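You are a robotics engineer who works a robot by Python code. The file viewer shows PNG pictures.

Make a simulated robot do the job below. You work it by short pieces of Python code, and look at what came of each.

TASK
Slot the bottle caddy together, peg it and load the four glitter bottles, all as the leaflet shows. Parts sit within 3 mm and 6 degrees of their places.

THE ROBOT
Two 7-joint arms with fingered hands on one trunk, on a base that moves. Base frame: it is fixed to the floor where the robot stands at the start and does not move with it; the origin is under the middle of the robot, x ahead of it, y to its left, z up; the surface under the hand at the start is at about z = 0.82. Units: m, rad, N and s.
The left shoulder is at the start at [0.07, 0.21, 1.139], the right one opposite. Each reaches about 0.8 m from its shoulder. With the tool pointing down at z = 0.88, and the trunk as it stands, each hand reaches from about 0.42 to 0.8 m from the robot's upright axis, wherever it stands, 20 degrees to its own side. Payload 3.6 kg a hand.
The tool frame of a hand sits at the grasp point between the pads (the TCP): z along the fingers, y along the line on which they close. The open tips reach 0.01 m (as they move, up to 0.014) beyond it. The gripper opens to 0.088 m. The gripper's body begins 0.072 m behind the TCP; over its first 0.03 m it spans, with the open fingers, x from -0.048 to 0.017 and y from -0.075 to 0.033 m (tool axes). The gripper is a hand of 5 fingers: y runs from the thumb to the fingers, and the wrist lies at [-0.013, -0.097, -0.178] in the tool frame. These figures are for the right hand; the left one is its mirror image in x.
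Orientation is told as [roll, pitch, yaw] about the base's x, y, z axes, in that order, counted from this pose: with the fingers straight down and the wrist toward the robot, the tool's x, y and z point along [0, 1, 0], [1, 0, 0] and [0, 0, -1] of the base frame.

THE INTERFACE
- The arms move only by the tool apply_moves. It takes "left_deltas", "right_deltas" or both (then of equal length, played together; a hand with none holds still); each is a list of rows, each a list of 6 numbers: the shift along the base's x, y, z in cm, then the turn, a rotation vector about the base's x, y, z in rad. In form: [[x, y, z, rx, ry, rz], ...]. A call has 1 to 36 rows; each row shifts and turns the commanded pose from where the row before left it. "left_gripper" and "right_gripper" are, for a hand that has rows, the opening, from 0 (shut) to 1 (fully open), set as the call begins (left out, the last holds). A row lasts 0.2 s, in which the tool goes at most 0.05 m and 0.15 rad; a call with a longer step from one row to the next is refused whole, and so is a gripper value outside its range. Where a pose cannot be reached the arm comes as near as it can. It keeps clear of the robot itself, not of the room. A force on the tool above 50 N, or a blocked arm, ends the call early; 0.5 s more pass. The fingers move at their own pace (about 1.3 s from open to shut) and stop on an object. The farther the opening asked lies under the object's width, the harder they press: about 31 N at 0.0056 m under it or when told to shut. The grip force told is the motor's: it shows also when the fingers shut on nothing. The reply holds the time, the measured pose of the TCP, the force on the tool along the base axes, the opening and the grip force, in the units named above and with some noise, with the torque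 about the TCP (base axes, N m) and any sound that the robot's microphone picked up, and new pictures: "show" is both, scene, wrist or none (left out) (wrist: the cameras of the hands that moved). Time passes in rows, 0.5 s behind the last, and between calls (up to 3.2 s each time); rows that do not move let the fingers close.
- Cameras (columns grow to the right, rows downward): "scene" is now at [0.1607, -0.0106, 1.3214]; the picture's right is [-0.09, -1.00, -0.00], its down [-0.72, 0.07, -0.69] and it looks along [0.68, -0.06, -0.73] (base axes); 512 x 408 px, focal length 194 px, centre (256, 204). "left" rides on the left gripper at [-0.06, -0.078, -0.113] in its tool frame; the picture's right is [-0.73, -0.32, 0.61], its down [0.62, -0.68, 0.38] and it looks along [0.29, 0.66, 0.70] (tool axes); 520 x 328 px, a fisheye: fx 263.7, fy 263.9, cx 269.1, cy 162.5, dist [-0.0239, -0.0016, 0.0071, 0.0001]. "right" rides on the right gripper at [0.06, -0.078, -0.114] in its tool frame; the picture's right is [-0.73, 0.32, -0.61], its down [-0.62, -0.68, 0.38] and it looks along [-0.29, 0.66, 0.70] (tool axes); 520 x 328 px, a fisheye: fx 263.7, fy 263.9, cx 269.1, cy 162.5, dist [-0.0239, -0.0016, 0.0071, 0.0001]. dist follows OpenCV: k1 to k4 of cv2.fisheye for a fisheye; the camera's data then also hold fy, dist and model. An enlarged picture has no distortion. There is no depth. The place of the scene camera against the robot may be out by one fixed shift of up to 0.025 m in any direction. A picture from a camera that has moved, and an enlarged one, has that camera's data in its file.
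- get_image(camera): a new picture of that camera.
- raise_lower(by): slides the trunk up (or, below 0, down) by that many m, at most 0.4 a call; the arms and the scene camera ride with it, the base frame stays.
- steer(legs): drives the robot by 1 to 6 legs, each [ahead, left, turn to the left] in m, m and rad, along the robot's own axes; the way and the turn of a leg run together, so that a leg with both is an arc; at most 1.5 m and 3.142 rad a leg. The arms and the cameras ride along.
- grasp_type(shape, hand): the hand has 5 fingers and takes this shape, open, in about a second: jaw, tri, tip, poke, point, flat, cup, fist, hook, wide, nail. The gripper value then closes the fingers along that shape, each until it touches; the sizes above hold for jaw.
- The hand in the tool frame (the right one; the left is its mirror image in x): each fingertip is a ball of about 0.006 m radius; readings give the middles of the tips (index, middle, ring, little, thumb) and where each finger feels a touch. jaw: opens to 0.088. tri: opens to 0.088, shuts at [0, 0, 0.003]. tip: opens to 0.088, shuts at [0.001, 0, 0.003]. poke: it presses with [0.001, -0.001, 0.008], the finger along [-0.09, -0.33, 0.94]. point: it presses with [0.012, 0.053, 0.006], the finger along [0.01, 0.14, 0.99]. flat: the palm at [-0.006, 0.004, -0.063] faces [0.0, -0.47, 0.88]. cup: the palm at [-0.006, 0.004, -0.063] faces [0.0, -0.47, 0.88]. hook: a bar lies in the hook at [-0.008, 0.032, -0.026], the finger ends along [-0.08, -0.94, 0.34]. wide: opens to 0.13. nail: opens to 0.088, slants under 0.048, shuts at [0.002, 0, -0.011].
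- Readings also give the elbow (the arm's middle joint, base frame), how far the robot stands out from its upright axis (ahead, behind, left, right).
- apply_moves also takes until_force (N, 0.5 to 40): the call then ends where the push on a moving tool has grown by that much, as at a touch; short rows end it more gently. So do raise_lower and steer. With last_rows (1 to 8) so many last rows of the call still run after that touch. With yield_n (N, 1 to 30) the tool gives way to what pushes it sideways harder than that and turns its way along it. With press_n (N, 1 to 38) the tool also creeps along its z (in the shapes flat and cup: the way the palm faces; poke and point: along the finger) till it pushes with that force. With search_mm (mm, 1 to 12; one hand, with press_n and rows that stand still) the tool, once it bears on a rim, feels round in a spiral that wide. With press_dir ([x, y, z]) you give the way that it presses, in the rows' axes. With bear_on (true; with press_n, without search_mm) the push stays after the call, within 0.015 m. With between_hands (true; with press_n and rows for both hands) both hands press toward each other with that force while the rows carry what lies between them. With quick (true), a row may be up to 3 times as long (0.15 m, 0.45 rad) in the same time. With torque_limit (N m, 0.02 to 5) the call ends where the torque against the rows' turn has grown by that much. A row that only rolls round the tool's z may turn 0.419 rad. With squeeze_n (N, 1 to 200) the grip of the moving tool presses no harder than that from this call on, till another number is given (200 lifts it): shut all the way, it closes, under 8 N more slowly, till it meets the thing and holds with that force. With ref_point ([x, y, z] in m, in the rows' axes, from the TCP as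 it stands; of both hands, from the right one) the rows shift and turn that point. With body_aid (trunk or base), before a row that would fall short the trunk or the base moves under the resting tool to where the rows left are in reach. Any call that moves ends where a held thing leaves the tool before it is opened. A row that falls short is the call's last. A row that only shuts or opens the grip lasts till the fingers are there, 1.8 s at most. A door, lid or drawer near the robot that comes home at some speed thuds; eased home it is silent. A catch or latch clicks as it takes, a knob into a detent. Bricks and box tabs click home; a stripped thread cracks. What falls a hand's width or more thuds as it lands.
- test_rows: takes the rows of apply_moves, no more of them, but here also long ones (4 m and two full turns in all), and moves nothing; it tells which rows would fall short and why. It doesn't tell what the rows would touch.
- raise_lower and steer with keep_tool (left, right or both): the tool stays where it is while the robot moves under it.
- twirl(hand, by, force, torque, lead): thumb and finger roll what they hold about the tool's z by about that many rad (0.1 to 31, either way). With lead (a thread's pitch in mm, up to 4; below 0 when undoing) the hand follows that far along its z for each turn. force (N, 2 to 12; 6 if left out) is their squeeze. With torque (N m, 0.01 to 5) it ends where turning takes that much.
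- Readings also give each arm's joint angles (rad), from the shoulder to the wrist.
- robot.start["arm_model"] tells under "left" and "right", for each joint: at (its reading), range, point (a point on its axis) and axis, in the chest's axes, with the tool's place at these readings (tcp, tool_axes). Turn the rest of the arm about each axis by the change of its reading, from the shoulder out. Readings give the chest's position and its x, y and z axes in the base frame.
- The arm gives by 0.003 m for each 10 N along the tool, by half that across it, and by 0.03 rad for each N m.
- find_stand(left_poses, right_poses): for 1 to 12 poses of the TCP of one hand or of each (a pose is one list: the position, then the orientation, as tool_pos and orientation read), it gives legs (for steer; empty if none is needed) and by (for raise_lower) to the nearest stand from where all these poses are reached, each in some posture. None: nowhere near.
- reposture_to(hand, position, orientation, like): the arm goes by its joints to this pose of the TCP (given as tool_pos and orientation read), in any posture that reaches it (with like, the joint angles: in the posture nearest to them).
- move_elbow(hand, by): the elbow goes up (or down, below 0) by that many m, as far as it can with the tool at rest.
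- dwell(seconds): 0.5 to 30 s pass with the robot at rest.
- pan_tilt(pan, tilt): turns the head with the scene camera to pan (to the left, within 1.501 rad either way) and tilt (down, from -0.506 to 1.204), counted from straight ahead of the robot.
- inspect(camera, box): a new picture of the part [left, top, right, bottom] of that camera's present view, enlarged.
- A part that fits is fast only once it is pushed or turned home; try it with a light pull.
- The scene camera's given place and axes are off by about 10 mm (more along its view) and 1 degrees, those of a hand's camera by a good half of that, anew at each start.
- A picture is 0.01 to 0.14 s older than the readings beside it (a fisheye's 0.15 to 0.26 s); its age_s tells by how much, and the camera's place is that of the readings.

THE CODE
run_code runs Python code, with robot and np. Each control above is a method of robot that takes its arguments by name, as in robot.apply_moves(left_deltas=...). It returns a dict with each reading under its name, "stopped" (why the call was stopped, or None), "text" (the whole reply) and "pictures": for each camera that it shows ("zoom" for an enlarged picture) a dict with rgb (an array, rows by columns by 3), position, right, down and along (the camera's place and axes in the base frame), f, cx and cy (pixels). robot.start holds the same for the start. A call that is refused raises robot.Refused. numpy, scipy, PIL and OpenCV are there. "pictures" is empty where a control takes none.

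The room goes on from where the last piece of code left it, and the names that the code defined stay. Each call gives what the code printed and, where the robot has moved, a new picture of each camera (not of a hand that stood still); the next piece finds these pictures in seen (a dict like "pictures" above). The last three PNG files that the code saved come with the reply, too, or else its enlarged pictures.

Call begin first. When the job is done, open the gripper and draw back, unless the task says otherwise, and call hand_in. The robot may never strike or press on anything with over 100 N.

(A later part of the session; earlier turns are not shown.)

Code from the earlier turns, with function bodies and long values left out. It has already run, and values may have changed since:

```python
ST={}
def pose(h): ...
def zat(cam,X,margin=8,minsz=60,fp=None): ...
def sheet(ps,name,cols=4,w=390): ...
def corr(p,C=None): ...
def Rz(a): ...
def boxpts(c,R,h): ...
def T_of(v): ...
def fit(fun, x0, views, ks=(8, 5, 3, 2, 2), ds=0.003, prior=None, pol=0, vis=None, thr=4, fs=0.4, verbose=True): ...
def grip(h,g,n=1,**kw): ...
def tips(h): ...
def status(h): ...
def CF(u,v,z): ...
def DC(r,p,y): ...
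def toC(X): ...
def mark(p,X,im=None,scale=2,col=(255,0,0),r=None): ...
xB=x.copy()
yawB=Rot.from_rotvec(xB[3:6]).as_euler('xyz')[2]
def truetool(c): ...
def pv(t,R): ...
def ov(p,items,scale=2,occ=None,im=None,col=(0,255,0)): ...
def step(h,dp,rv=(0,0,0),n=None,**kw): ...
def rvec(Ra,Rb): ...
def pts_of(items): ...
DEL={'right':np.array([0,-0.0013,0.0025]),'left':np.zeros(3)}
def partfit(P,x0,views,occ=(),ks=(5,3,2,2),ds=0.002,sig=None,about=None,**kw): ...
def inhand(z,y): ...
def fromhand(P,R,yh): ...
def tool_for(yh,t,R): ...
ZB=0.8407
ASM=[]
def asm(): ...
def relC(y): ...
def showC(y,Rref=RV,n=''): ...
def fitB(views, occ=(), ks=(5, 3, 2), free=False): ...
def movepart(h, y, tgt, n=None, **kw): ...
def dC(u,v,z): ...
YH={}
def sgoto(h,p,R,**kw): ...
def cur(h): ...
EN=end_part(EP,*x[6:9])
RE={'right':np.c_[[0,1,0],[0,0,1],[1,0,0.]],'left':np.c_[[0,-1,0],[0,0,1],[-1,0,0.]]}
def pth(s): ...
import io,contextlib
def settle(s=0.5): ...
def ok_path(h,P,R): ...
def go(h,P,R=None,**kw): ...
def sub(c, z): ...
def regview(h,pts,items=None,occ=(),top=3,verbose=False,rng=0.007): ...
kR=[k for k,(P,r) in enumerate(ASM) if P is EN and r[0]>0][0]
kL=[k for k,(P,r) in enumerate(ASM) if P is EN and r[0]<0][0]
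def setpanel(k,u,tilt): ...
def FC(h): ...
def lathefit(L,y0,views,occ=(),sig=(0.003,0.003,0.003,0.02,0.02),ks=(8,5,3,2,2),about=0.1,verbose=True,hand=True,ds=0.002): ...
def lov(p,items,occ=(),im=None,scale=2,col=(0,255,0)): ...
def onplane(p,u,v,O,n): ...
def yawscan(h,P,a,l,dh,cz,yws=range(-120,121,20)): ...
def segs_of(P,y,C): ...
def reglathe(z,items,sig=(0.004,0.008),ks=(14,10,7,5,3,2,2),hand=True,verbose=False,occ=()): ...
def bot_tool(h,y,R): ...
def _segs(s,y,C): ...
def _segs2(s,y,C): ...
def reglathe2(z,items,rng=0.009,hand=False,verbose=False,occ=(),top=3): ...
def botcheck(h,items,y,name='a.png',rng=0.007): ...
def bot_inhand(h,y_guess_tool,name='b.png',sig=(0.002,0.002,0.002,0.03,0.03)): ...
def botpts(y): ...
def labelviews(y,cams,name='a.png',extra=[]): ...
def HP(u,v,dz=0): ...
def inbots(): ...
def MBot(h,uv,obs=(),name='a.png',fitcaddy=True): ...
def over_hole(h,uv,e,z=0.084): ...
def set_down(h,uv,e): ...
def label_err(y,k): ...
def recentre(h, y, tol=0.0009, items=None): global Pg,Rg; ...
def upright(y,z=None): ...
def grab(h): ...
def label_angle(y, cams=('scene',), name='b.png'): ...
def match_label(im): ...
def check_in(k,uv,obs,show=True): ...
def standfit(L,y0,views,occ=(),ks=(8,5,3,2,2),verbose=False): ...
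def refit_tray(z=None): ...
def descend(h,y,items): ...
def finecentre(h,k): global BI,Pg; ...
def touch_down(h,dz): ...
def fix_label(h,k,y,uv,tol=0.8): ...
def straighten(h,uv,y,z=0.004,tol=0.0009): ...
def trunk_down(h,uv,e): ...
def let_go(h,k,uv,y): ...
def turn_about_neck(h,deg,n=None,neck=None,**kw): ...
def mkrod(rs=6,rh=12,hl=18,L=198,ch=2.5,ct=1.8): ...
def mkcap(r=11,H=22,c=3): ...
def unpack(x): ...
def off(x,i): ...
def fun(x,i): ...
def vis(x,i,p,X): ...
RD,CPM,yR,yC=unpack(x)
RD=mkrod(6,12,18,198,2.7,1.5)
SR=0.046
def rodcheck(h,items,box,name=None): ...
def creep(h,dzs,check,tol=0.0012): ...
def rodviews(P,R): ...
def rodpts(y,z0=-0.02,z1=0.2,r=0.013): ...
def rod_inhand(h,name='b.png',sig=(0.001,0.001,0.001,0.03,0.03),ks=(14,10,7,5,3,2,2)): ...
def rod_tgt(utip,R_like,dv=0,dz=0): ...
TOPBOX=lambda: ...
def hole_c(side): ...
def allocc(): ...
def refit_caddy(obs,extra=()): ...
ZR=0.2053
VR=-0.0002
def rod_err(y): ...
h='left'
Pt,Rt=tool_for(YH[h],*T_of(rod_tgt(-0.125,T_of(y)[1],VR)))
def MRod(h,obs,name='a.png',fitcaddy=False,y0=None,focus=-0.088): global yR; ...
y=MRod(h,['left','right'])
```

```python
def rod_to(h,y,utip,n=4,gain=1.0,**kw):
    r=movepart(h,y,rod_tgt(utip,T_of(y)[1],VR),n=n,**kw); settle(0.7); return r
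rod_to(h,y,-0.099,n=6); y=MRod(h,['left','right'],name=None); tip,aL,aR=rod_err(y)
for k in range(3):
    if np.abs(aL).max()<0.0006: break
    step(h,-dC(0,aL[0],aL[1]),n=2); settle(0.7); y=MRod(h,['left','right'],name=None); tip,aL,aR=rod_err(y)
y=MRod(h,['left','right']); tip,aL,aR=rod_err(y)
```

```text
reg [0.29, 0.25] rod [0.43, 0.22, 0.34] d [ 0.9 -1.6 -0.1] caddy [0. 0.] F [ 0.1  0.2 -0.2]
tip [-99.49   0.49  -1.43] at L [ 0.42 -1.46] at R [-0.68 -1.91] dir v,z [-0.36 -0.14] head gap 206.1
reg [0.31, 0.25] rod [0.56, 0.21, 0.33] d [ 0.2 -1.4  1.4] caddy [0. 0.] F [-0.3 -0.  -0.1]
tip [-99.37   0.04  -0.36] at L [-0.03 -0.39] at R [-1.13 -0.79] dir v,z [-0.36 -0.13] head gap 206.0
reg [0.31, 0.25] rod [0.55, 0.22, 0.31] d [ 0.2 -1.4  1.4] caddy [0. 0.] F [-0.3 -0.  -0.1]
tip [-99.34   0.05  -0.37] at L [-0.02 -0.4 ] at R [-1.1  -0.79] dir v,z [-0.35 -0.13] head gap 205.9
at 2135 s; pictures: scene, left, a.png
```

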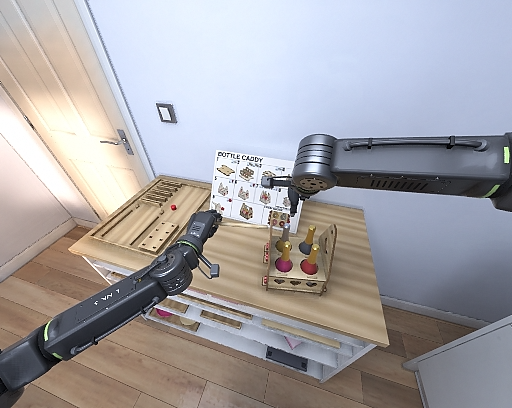

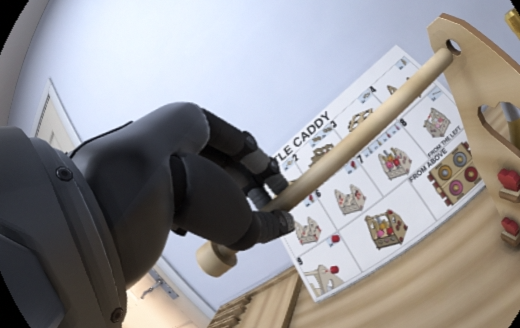

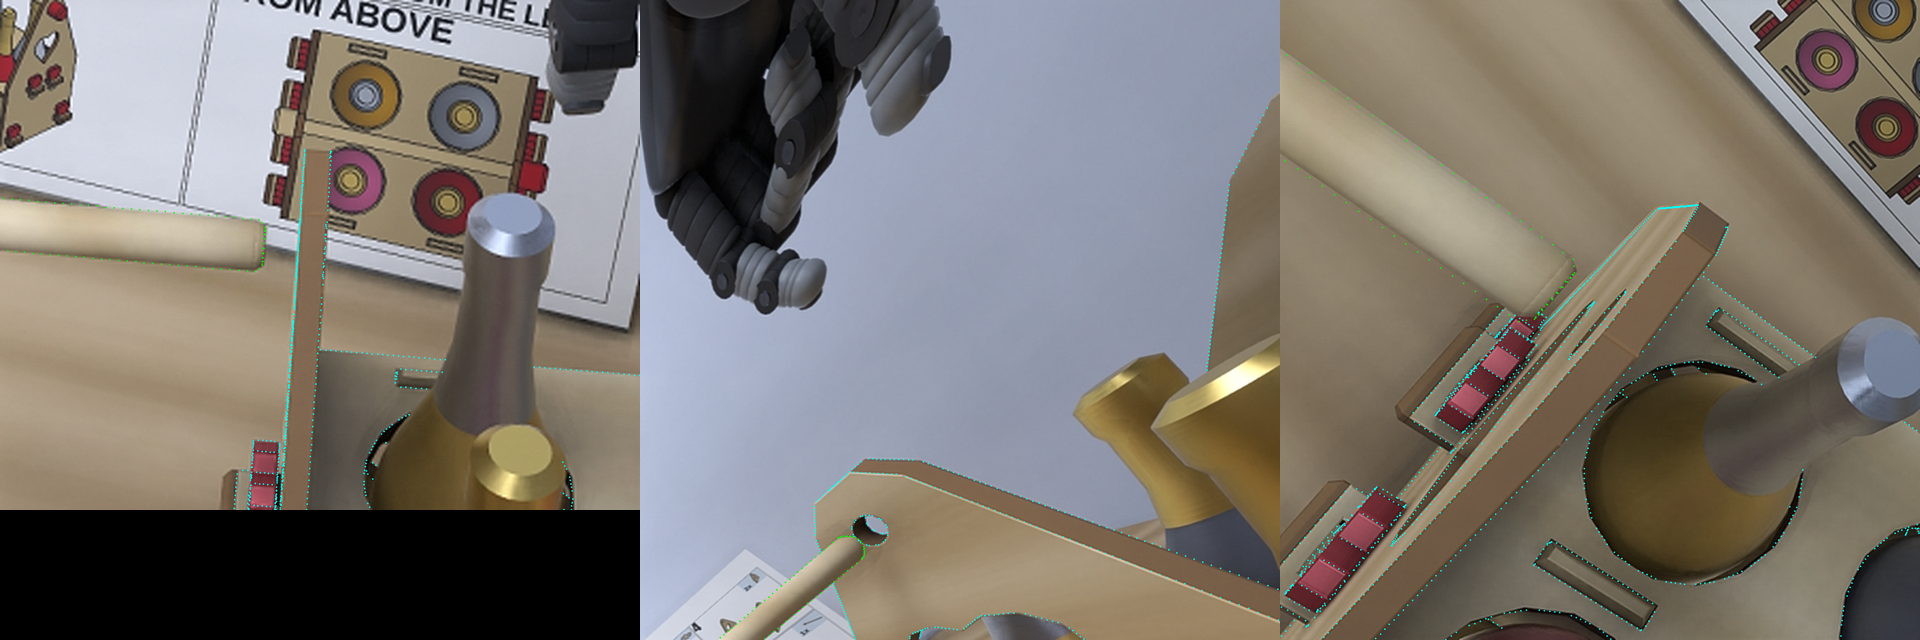

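```python
r=step(h,dC(0.02,0,0.0003),n=8,until_force=2.5); print(r['stopped']); settle(0.7); y=MRod(h,['left','right'],fitcaddy=True); tip,aL,aR=rod_err(y); status(h)
```

```text
None
reg [0.28, 0.23] rod [0.63, 0.26, 0.58] d [ 1.7 -0.5  0.6] caddy [ 0. -0.] F [ 0.2 -0.3 -0.1]
tip [-79.3    0.18   0.2 ] at L [0.25 0.23] at R [-1.18 -0.32] dir v,z [-0.47 -0.18] head gap 185.9
left pos [ 0.6147 -0.2975  1.0514] ori [  1.9 -47.8  10.8] F [-0.16, -0.29, -0.07] T [0.01, -0.02, 0.0] gap 0.0077 grip 5.9 touch [[-0.0082, 0.0056, 0.0033], [0.0063, 0.0042, 0.0035], None, None, [0.0005, -0.0075, 0.0028]]
at 2138 s; pictures: scene, left, a.png
```

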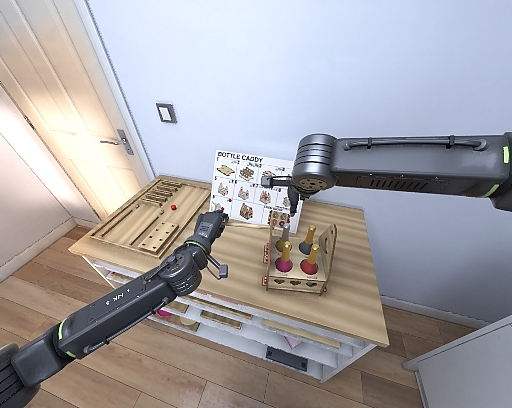

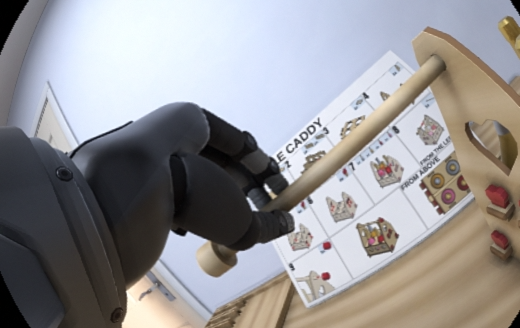

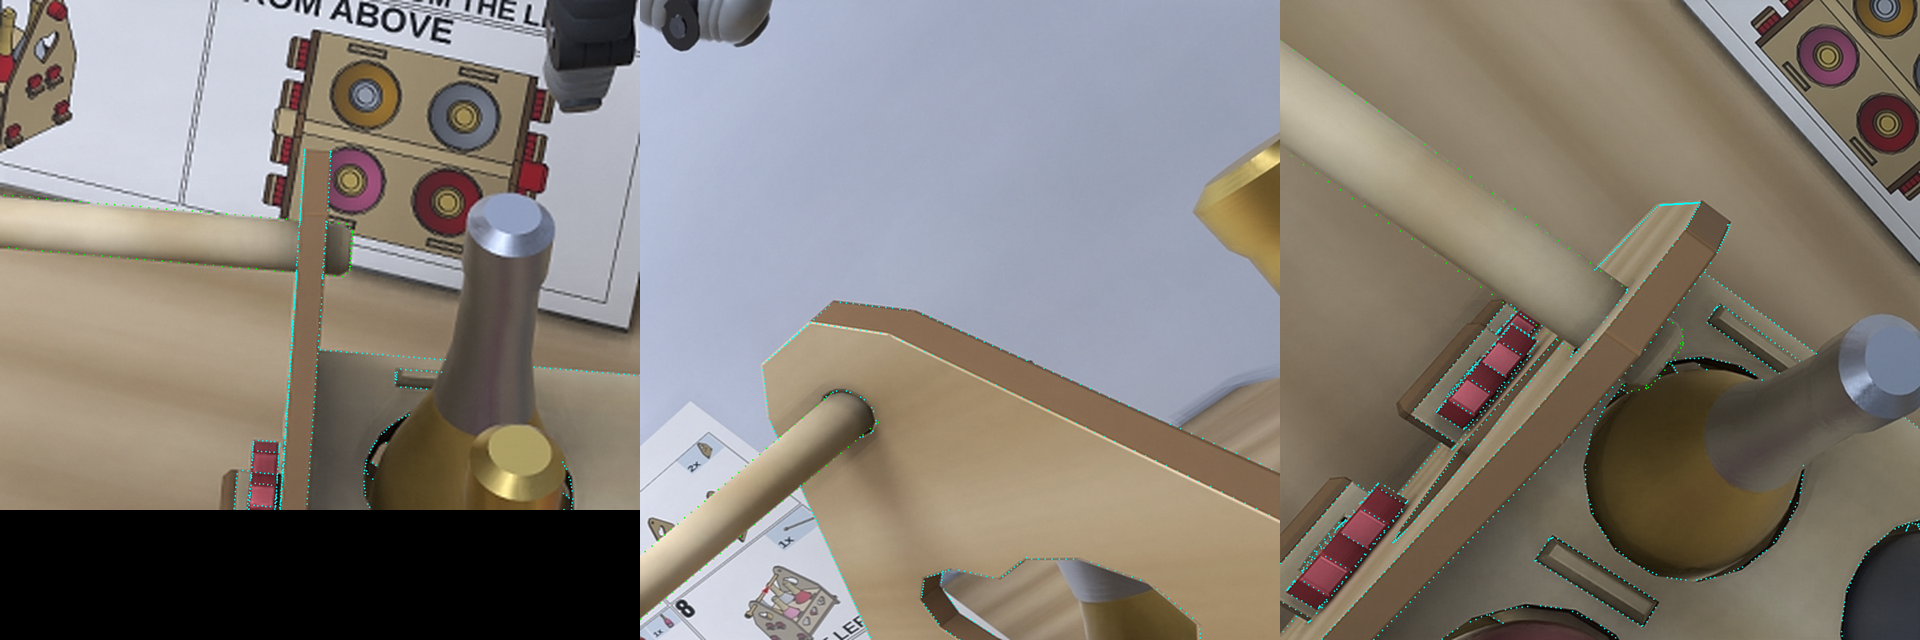

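```python
go('right',CF(0.02,-0.005,ZB+0.29),DC(0,0,0))
def feed(h,y,utip,obs,s=SR,**kw):
    t,R=T_of(y); g=toC(t+R[:,2]*s)-[0,VR,ZB+ZR]; tip=toC(t+R[:,2]*0.198)[0]
    r=step(h,dC(utip-tip,-g[1],-g[2]),n=max(3,int(abs(utip-tip)/0.004)),until_force=2.5); settle(0.7); y=MRod(h,obs,**kw); rod_err(y); return y,r
for ut in(-0.05,-0.02,0.008,0.03):
    y,r=feed(h,y,ut,['left','right'],name=None)
    if r['stopped'] or np.abs(FC(h)).max()>1.5: break
y=MRod(h,['left','right'],fitcaddy=True); status(h)
```

```text
right at [ 0.698  -0.533   1.1328] [ 0.1 -0.3 20.2] err mm [ 0.4 -0.2  2.1] deg 0.29 F [0.3, -0.2, -0.1] q [1.803, 0.616, -1.861, 1.808, 1.072, -1.166, 1.353]
reg [0.27, 0.17] rod [0.25, 0.23, 0.23] d [ 0.8 -0.8  0.2] caddy [0. 0.] F [ 0.2  0.3 -0. ]
tip [-49.67  -0.14  -0.33] at L [-0.29 -0.24] at R [ 0.38 -0.68] dir v,z [ 0.22 -0.14] head gap 156.3
reg [0.23, 0.17] rod [0.26, 0.25, 0.19] d [ 0.5 -1.   0.4] caddy [0. 0.] F [-0.1  0.  -0.5]
tip [-20.3   -0.    -0.17] at L [ 0.17 -0.04] at R [-0.29 -0.37] dir v,z [-0.15 -0.11] head gap 126.9
reg [0.22, 0.18] rod [0.27, 0.21, 0.27] d [ 1.3 -1.   0.2] caddy [0. 0.] F [-0.1 -0.1 -0. ]
tip [ 7.92  0.25 -0.14] at L [-0.16 -0.33] at R [0.58 0.02] dir v,z [0.24 0.11] head gap 98.7
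reg [0.23, 0.18] rod [0.25, 0.15, 0.36] d [-1.4 -0.8  0.8] caddy [0. 0.] F [-0.5 -0.  -0.2]
tip [30.22  1.26 -1.38] at L [ 0.01 -0.33] at R [ 1.87 -1.89] dir v,z [ 0.61 -0.51] head gap 76.4
reg [0.23, 0.19] rod [0.25, 0.15, 0.33] d [-1.5 -0.8  0.8] caddy [-0.  0.] F [-0.5 -0.  -0.2]
left pos [ 0.6513 -0.4004  1.05  ] ori [  1.9 -47.7  10.7] F [-0.18, 0.46, -0.24] T [0.01, -0.02, -0.02] gap 0.0077 grip 6.2 touch [[-0.0086, 0.0056, 0.0027], [0.0068, 0.0043, 0.0039], None, None, [0.0003, -0.0071, 0.003]]
at 2150 s; pictures: scene, right, left, a.png
```

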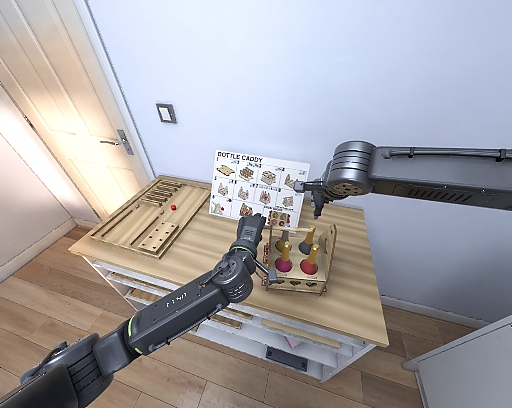

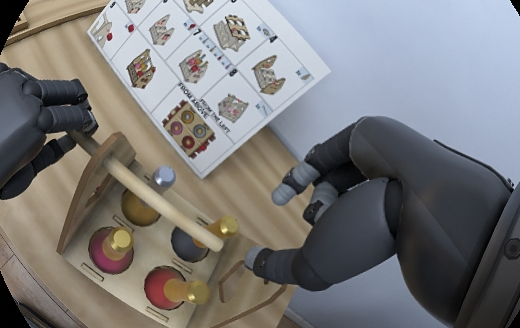

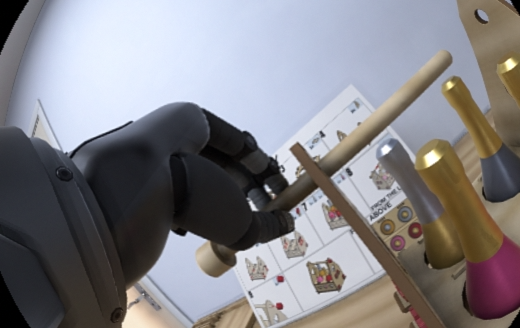

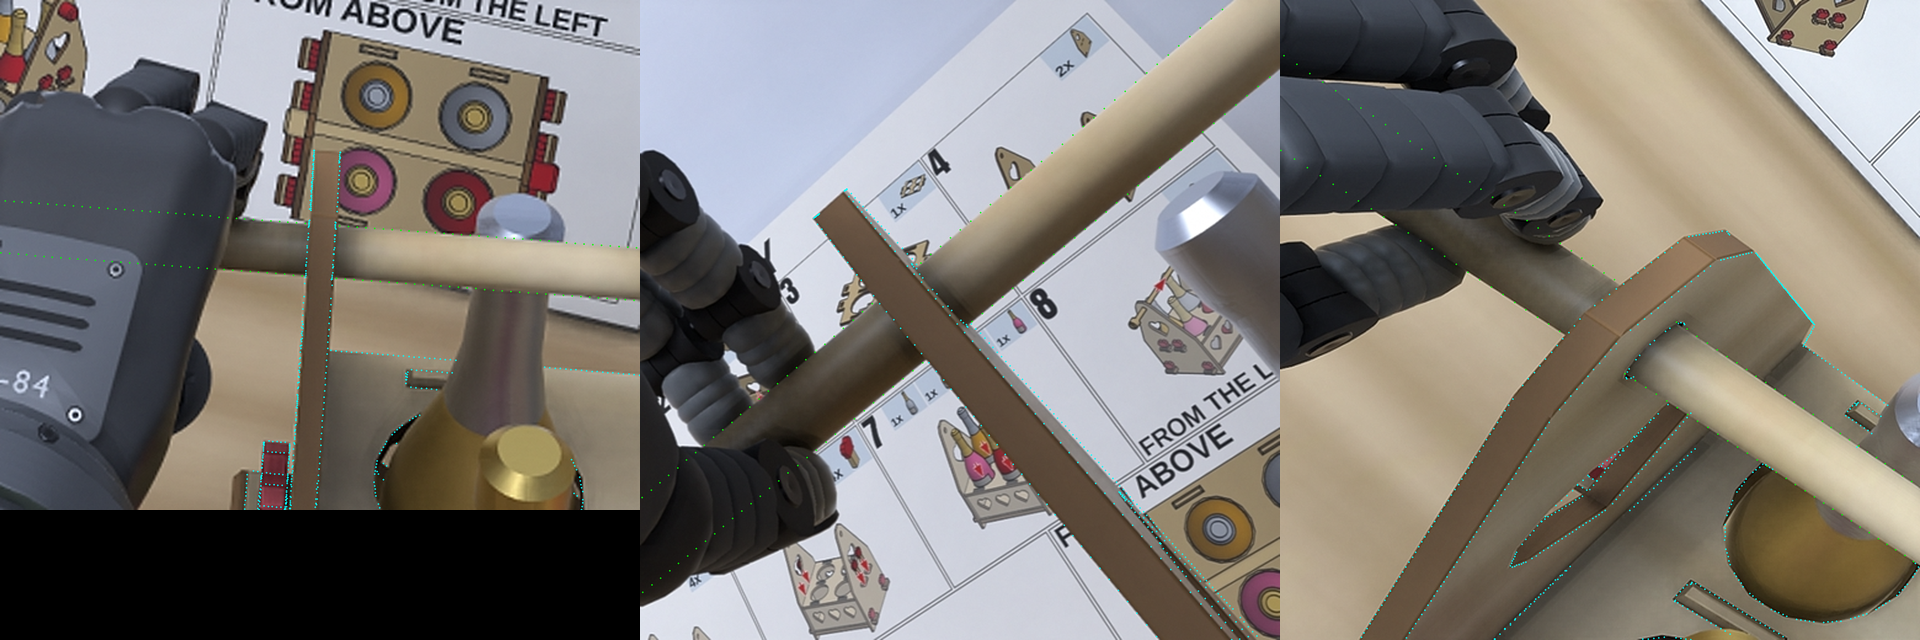

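```python
h='right'; t,Rr=T_of(y); SRR=0.168; Rg=DC(0,0,0); Pg=t+Rr[:,2]*SRR-Rg@(np.array([0,-0.0005,0.003])+DEL[h])
def cadcheck(h):
    settle(0.6); c=regview(h,TOPBOX(),occ=allocc()+[(RD,yR)]); P,R=truetool(c); botcheck.c=c
    print('med %.2f'%c['med'],'true-read',np.round((P-pose(h)[0])*1e3,1),'err uvz',np.round((P-Pg)@Rz(yawB)*1e3,1),np.degrees(rvec(Rg,R)@Rz(yawB)).round(2)); return P,R
P,R=cadcheck(h); step(h,Pg+[0,0,0.03]-P,rvec(R,Rg),n=6); P,R,ok=creep(h,[0.015,0.004,0.0],lambda:cadcheck(h)); print(ok)
y=MRod('left',['left','right'],name=None); rod_err(y); t,Rr=T_of(y)
T3=P+(tips(h)[[0,4]]+DEL[h])@R.T; print(np.round((T3-t-Rr[:,2]*SRR)@Rz(yawB)*1e3,1))
bx=boxpts(Pg,np.eye(3),[0.025]*3); sheet([mark(p,T3,im=lov(p,[(RD,y)]),r=0.006) for p in[sub(c,zat(c['cam'],bx,margin=2)) for c in MRod.c]],'a.png',2,800)
```

```text
med 0.18 true-read [1.7 2.7 0.1] err uvz [19.6 -5.5 82.3] [ 0.16 -0.18 -0.32]
med 0.21 true-read [1.9 2.2 1.6] err uvz [-1.3  0.4 29.5] [-0.29  0.21 -0.35]
med 0.19 true-read [2.8 1.9 1.6] err uvz [ 0.  -0.1 29.9] [-0.23  0.22 -0.33]
med 0.20 true-read [2.  2.6 0.1] err uvz [ 0.3 -0.4 14.2] [-0.21  0.17 -0.38]
F [-0.2 -0.3  0.2] None
med 0.19 true-read [1.3 2.5 1.5] err uvz [-0.3  0.4  4.1] [-0.19  0.16 -0.36]
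F [-0.2 -0.2 -0. ] None
med 0.19 true-read [1.9 1.8 0.4] err uvz [ 0.3 -0.3  0.4] [-0.19  0.17 -0.37]
F [-0.1  0.3 -0. ] None
True
reg [0.23, 0.23] rod [0.35, 0.17, 0.12] d [-1.6 -0.8  0.7] caddy [0. 0.] F [ 0.5 -0.1 -0.1]
tip [30.35  1.58 -1.6 ] at L [ 0.31 -0.57] at R [ 2.2  -2.11] dir v,z [ 0.61 -0.5 ] head gap 76.2
[[  1.1  21.4   0.8]
 [ -0.7 -22.1   0.1]]
at 2159 s; pictures: scene, right, a.png
```

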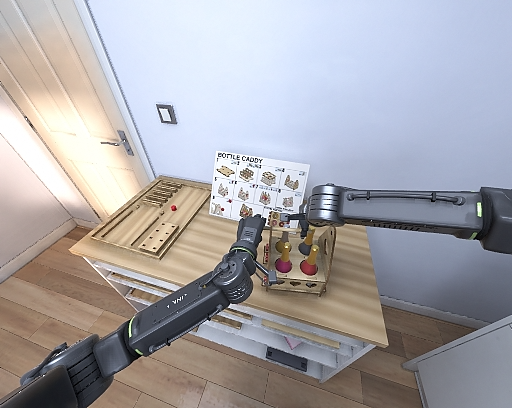

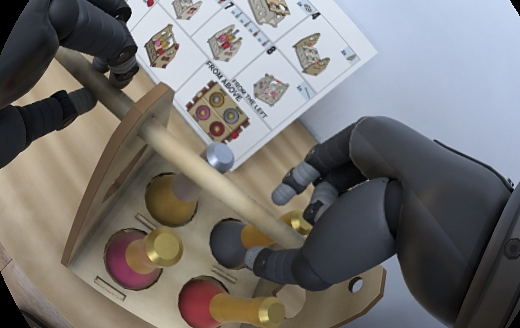

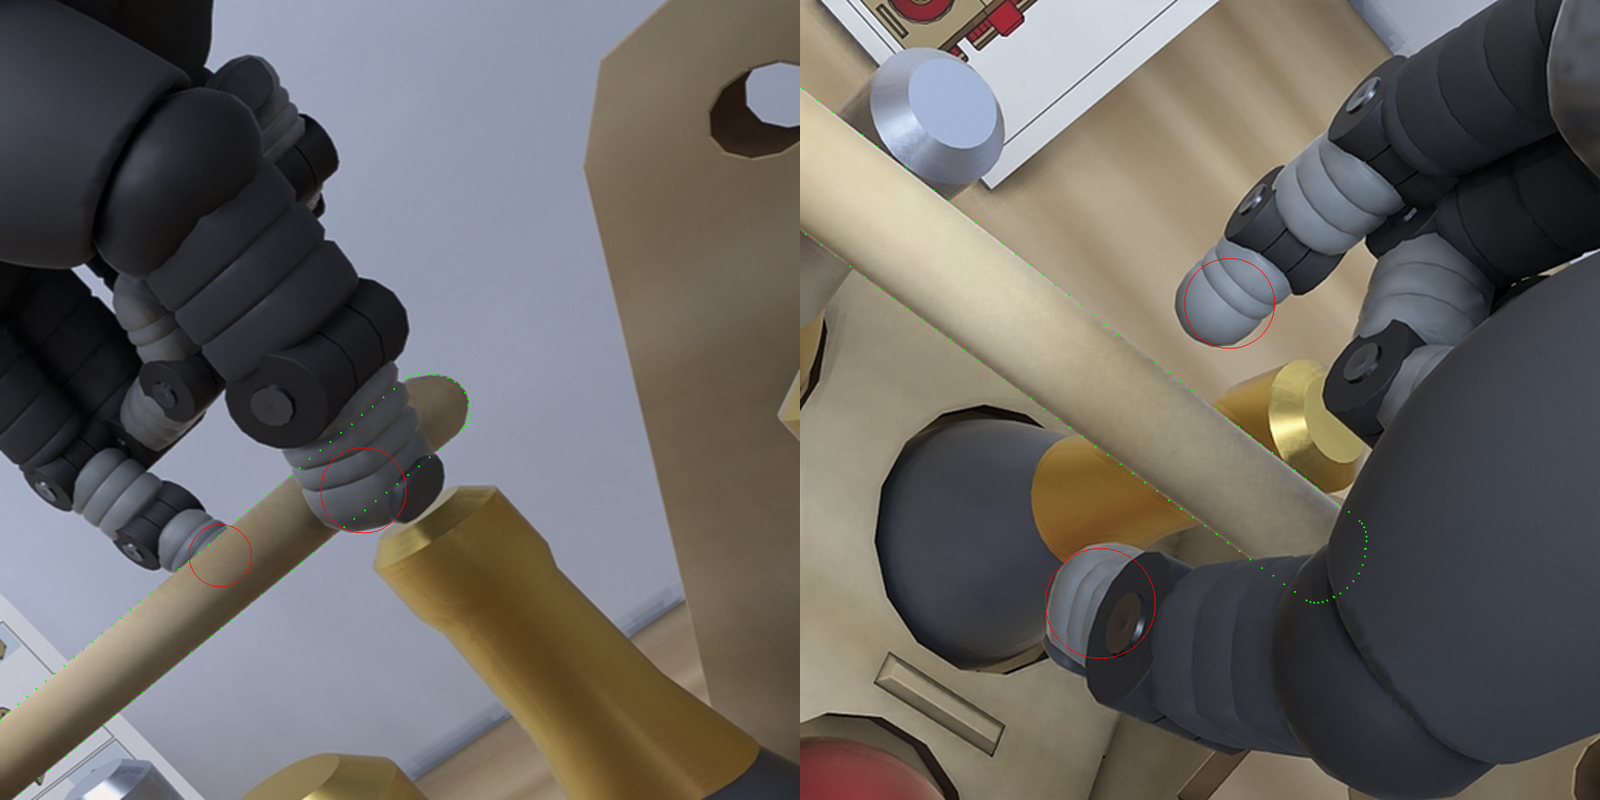

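```python
step('right',[0,0,-0.001],n=2); grip('right',0.2,n=2,squeeze_n=4); r=grip('right',0.0,n=4,squeeze_n=4); settle(0.6); status('right'); status('left'); print(tips('right')[[0,4]])
y=MRod('right',['left','right'],name=None,y0=yR); rod_err(y)
assert ST['right_finger_gap']>0.005 and ST['right_gripper_force']>2
grip('left',0.2,n=2); grip('left',0.42,n=2); settle(0.5)
r=step('left',-pose('left')[1][:,2]*0.04+dC(-0.005,0,0),n=6,until_force=2.5); print(r['stopped']); settle(0.6)
y=MRod('right',['left','right'],y0=yR,focus=0.01); rod_err(y); status('right')
```

```text
right pos [ 0.6949 -0.5129  1.0485] ori [ 0.5 -0.2 20.2] F [0.18, -0.13, 0.11] T [-0.02, -0.02, -0.05] gap 0.007 grip 4.4 touch [[0.0011, 0.0057, 0.0041], None, None, None, [-0.0004, -0.0058, 0.0037]]
left pos [ 0.6512 -0.4003  1.05  ] ori [  2.1 -47.8  10.7] F [0.16, 0.04, 0.25] T [0.02, 0.02, 0.0] gap 0.0077 grip 6.3 touch [[-0.008, 0.006, 0.0035], [0.0074, 0.0033, 0.0028], None, None, [-0.0001, -0.0071, 0.0034]]
[[ 0.0013  0.0101  0.0042]
 [ 0.0006 -0.0107  0.0021]]
reg [0.23, 0.22] rod [0.35, 0.22, 0.1] d [-1.6 -0.8  0.7] caddy [0. 0.] F [0.2 0.1 0.1]
tip [30.26  0.48 -2.09] at L [ 0.03 -0.57] at R [ 0.7  -2.83] dir v,z [ 0.22 -0.74] head gap 76.3
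None
reg [0.31, 0.21] rod [0.31, 0.27, 0.12] d [-1.6 -0.8  0.7] caddy [0. 0.] F [ 0.1  0.2 -0. ]
tip [30.07  0.18 -1.87] at L [-0.13 -0.28] at R [ 0.34 -2.65] dir v,z [ 0.15 -0.77] head gap 76.5
right pos [ 0.6948 -0.5128  1.0486] ori [ 0.5 -0.2 20.2] F [0.22, -0.06, -0.03] T [0.01, -0.01, 0.0] gap 0.007 grip 3.8 touch [[0.0, 0.006, 0.004], None, None, None, [0.0001, -0.0063, 0.0031]]
at 2169 s; pictures: scene, right, left, a.png
```

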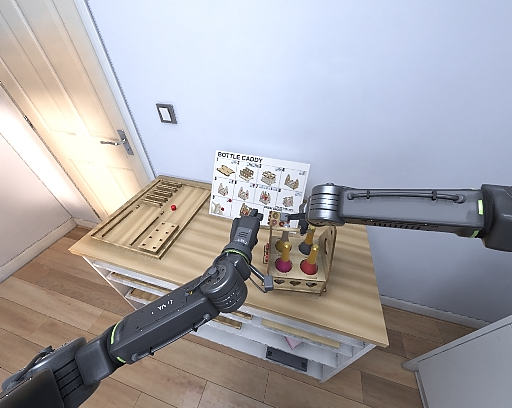

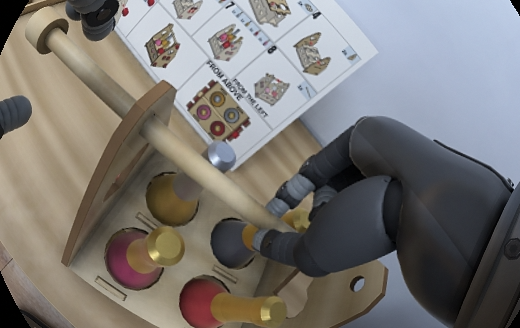

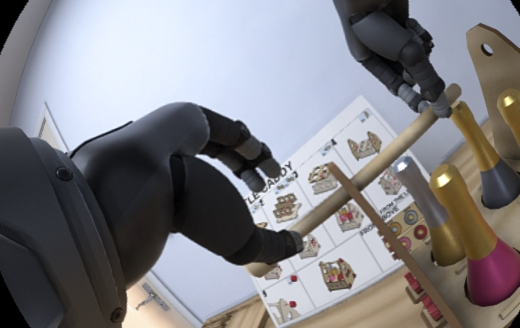

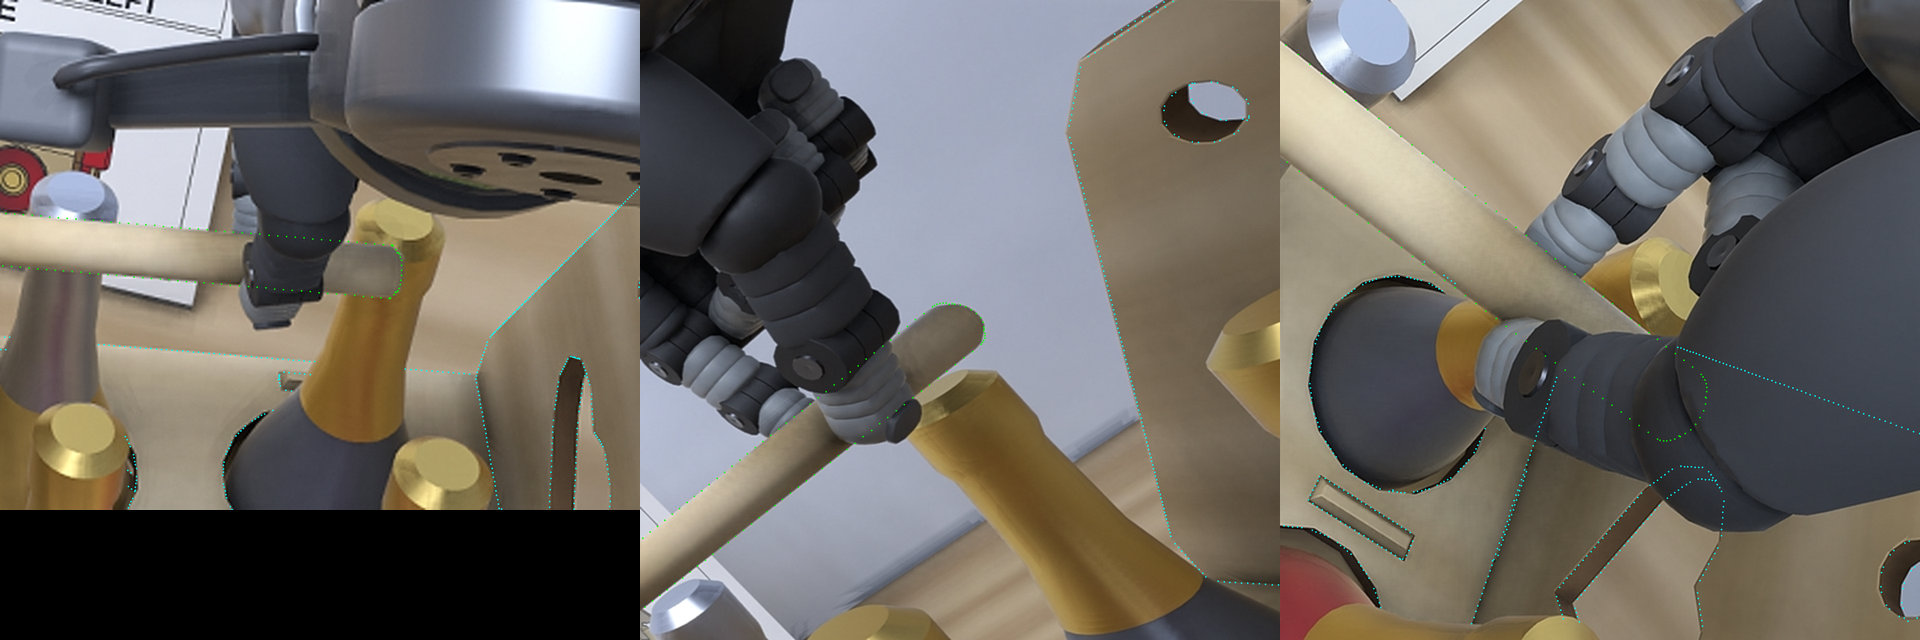

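```python
def guide(y,utip,n=None,**kw):
    t,R=T_of(y); tip=toC(t+R[:,2]*0.198)-[0,VR,ZB+ZR]; du=utip-tip[0]
    r=step('right',dC(du,-tip[1]*0.85,-tip[2]*0.85),n=n or max(2,int(abs(du)/0.004)),until_force=2.5); settle(0.7)
    y=MRod('right',['left','right'],y0=pv(t+dC(du,0,0),R),focus=0.07,**kw); return y,r
for ut in(0.055,0.078):
    y,r=guide(y,ut,name=None); tip,aL,aR=rod_err(y); assert not r['stopped']
for k in range(3):
    if np.abs(aR).max()<0.0006: break
    y,r=guide(y,0.079,name=None); tip,aL,aR=rod_err(y)
y=MRod('right',['left','right'],y0=yR,focus=0.07,fitcaddy=True); status('right')
```

```text
reg [0.3, 0.18] rod [0.47, 0.2, 0.15] d [-1.6 -0.8  0.7] caddy [0. 0.] F [ 0.1 -0.  -0.2]
tip [54.67 -0.35  0.52] at L [-0.14 -0.26] at R [-0.4  0.7] dir v,z [-0.09  0.31] head gap 51.9
reg [0.3, 0.15] rod [0.36, 0.25, 0.14] d [-1.6 -0.8  0.7] caddy [0. 0.] F [-0.1  0.2 -0.2]
tip [78.92  0.2  -0.52] at L [-0.16 -0.25] at R [ 0.22 -0.54] dir v,z [ 0.13 -0.09] head gap 27.7
reg [0.3, 0.15] rod [0.39, 0.22, 0.12] d [-1.6 -0.8  0.7] caddy [ 0.1 -0. ] F [-0.1  0.2 -0.2]
right pos [ 0.7114 -0.5593  1.0507] ori [ 0.5 -0.2 20.2] F [0.11, 0.19, -0.22] T [0.0, -0.02, 0.02] gap 0.006 grip 4.1 touch [[0.0012, 0.005, 0.0049], None, None, None, [0.0011, -0.0068, 0.0035]]
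at 2174 s; pictures: scene, right, a.png
```

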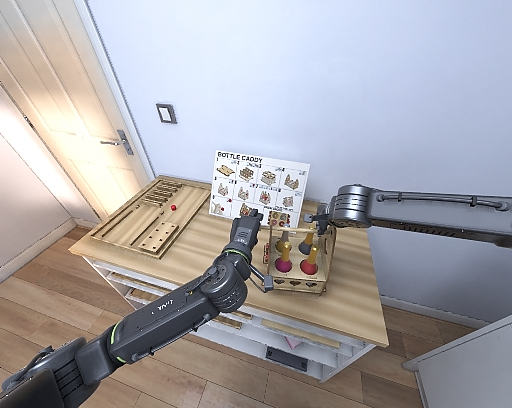

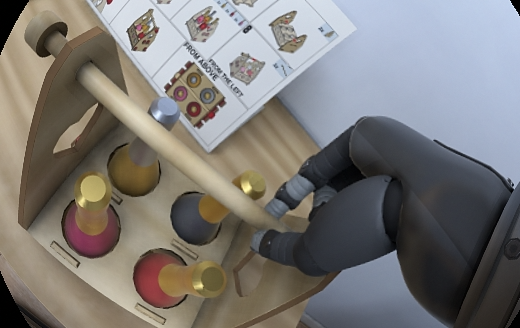

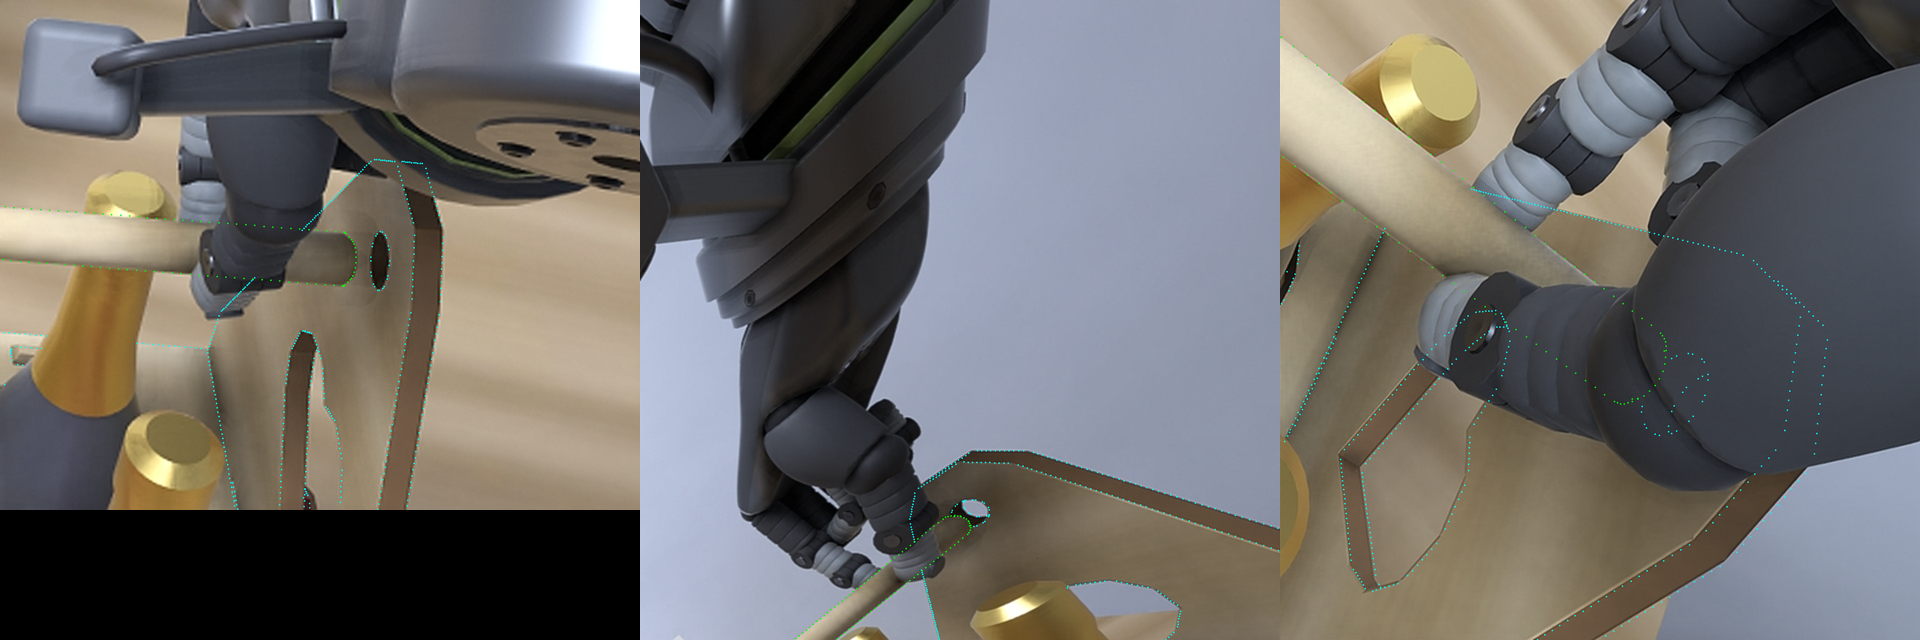

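```python
y,r=guide(y,0.096,n=8,fitcaddy=True); print(r['stopped']); rod_err(y); status('right')
```

```text
reg [0.44, 0.25] rod [0.46, 0.17, 0.15] d [-1.6 -0.8  0.7] caddy [-0.  -0.2] F [-0.4 -0.1  0.5]
None
tip [96.2   1.61 -0.53] at L [ 0.97 -1.55] at R [ 1.58 -0.58] dir v,z [0.2  0.32] head gap 10.4
right pos [ 0.7181 -0.576   1.0502] ori [ 0.5 -0.2 20.2] F [-0.23, 0.33, 0.53] T [0.0, 0.04, -0.01] gap 0.0084 grip 3.9 touch [[0.0011, 0.0049, 0.0035], None, None, None, [0.0009, -0.0076, 0.0031]]
at 2176 s; pictures: scene, right, a.png
```

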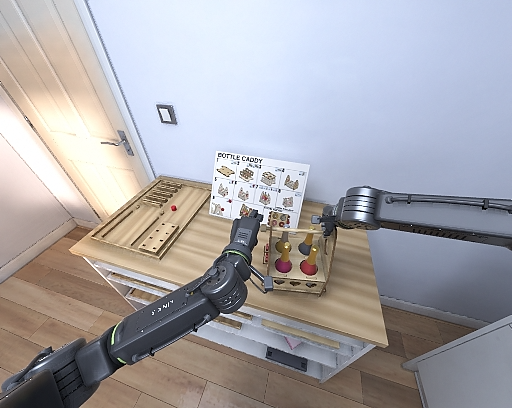

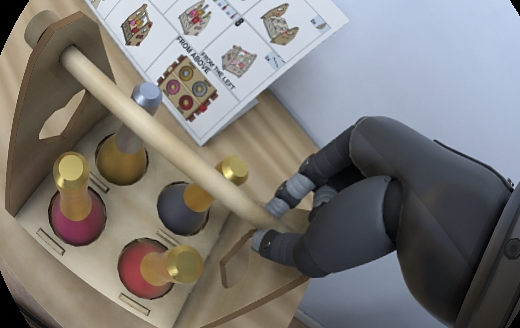

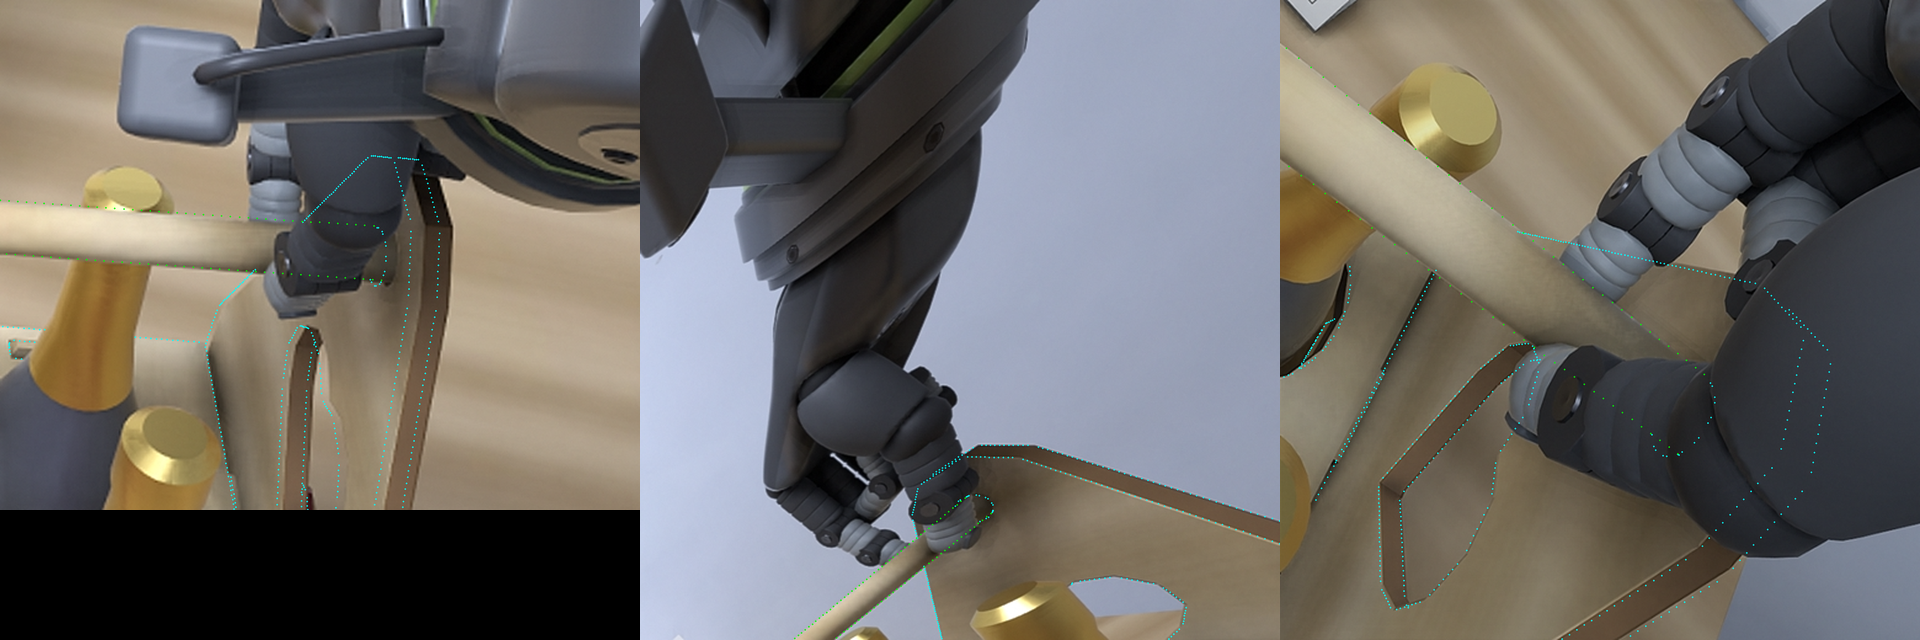

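```python
grip('right',0.2,n=2); grip('right',0.3,n=2); settle(0.5)
r=step('right',dC(-0.05,0,0.0),n=8,until_force=2.5); print(r['stopped']); settle(0.7)
def refit_caddy(obs,extra=(),search=True):
    oc=allocc()+list(extra); zs=zat('scene',pts_of(asm()),margin=2)
    with contextlib.redirect_stdout(io.StringIO()): fitB([zs],occ=oc)
    if search:
      for k in(kR,kL):
        s=1 if k==kR else -1; A=asm(); o2=[a for j,a in enumerate(A) if j!=k+1]+oc; best=(-1,None)
        for u,tl in[(0.0887,-0.7),(0.088,0),(0.0877,0.7),(0.0875,1.4)]:
            setpanel(k,s*u,s*tl); w=partfit(EN,asm()[k+1][1],[zs],occ=o2,ks=(3,2),ds=0.004,sig=[.0003,.0003,.0001,.001,.002,.001],verbose=False)
            if partfit.score>best[0]: best=(partfit.score,w)
        ASM[k]=(EN,relC(best[1]))
    V=[zs]+[regview(o,pts_of(asm()),occ=oc) for o in obs]
    for k in(kR,kL):
        A=asm(); w=partfit(EN,A[k+1][1],V,occ=[a for j,a in enumerate(A) if j!=k+1]+oc,ks=(3,2,2),ds=0.003,sig=[.0005,.0005,.0003,.003,.003,.003],verbose=False); ASM[k]=(EN,relC(w))
    for s,k in(('left',kL),('right',kR)): showC(asm()[k+1][1],RE[s],s); print('   hole',np.round((toC(hole_c(s))-[0,0,ZB])*1e3,2))
    print('caddy',xB[:2].round(4),round(np.degrees(yawB),2),[round(c['med'],2) for c in V[1:]]); return V
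V=refit_caddy(['left','right'],[(RD,yR)]); y=MRod('right',['left','right'],y0=yR,focus=0.08); rod_err(y)
```

```text
None
left uvz [-87.91   1.32 -21.37] rot(u,v,z) [ 0.86 -0.11 -0.27]
   hole [-88.36  -2.08 205.4 ]
right uvz [ 87.79  -0.3  -21.4 ] rot(u,v,z) [ 0.04  0.73 -0.05]
   hole [ 90.67  -0.46 205.39]
caddy [ 0.6955 -0.5124] -69.74 [0.3, 0.34]
reg [0.3, 0.3] rod [0.34, 0.2, 1.45] d [-1.6 -0.8  0.7] caddy [0. 0.] F [ 0.1 -0.3  0.1]
tip [96.22 -0.32 -0.03] at L [-0.59 -0.07] at R [-0.33 -0.03] dir v,z [0.08 0.01] head gap 10.4
at 2184 s; pictures: scene, right, a.png
```

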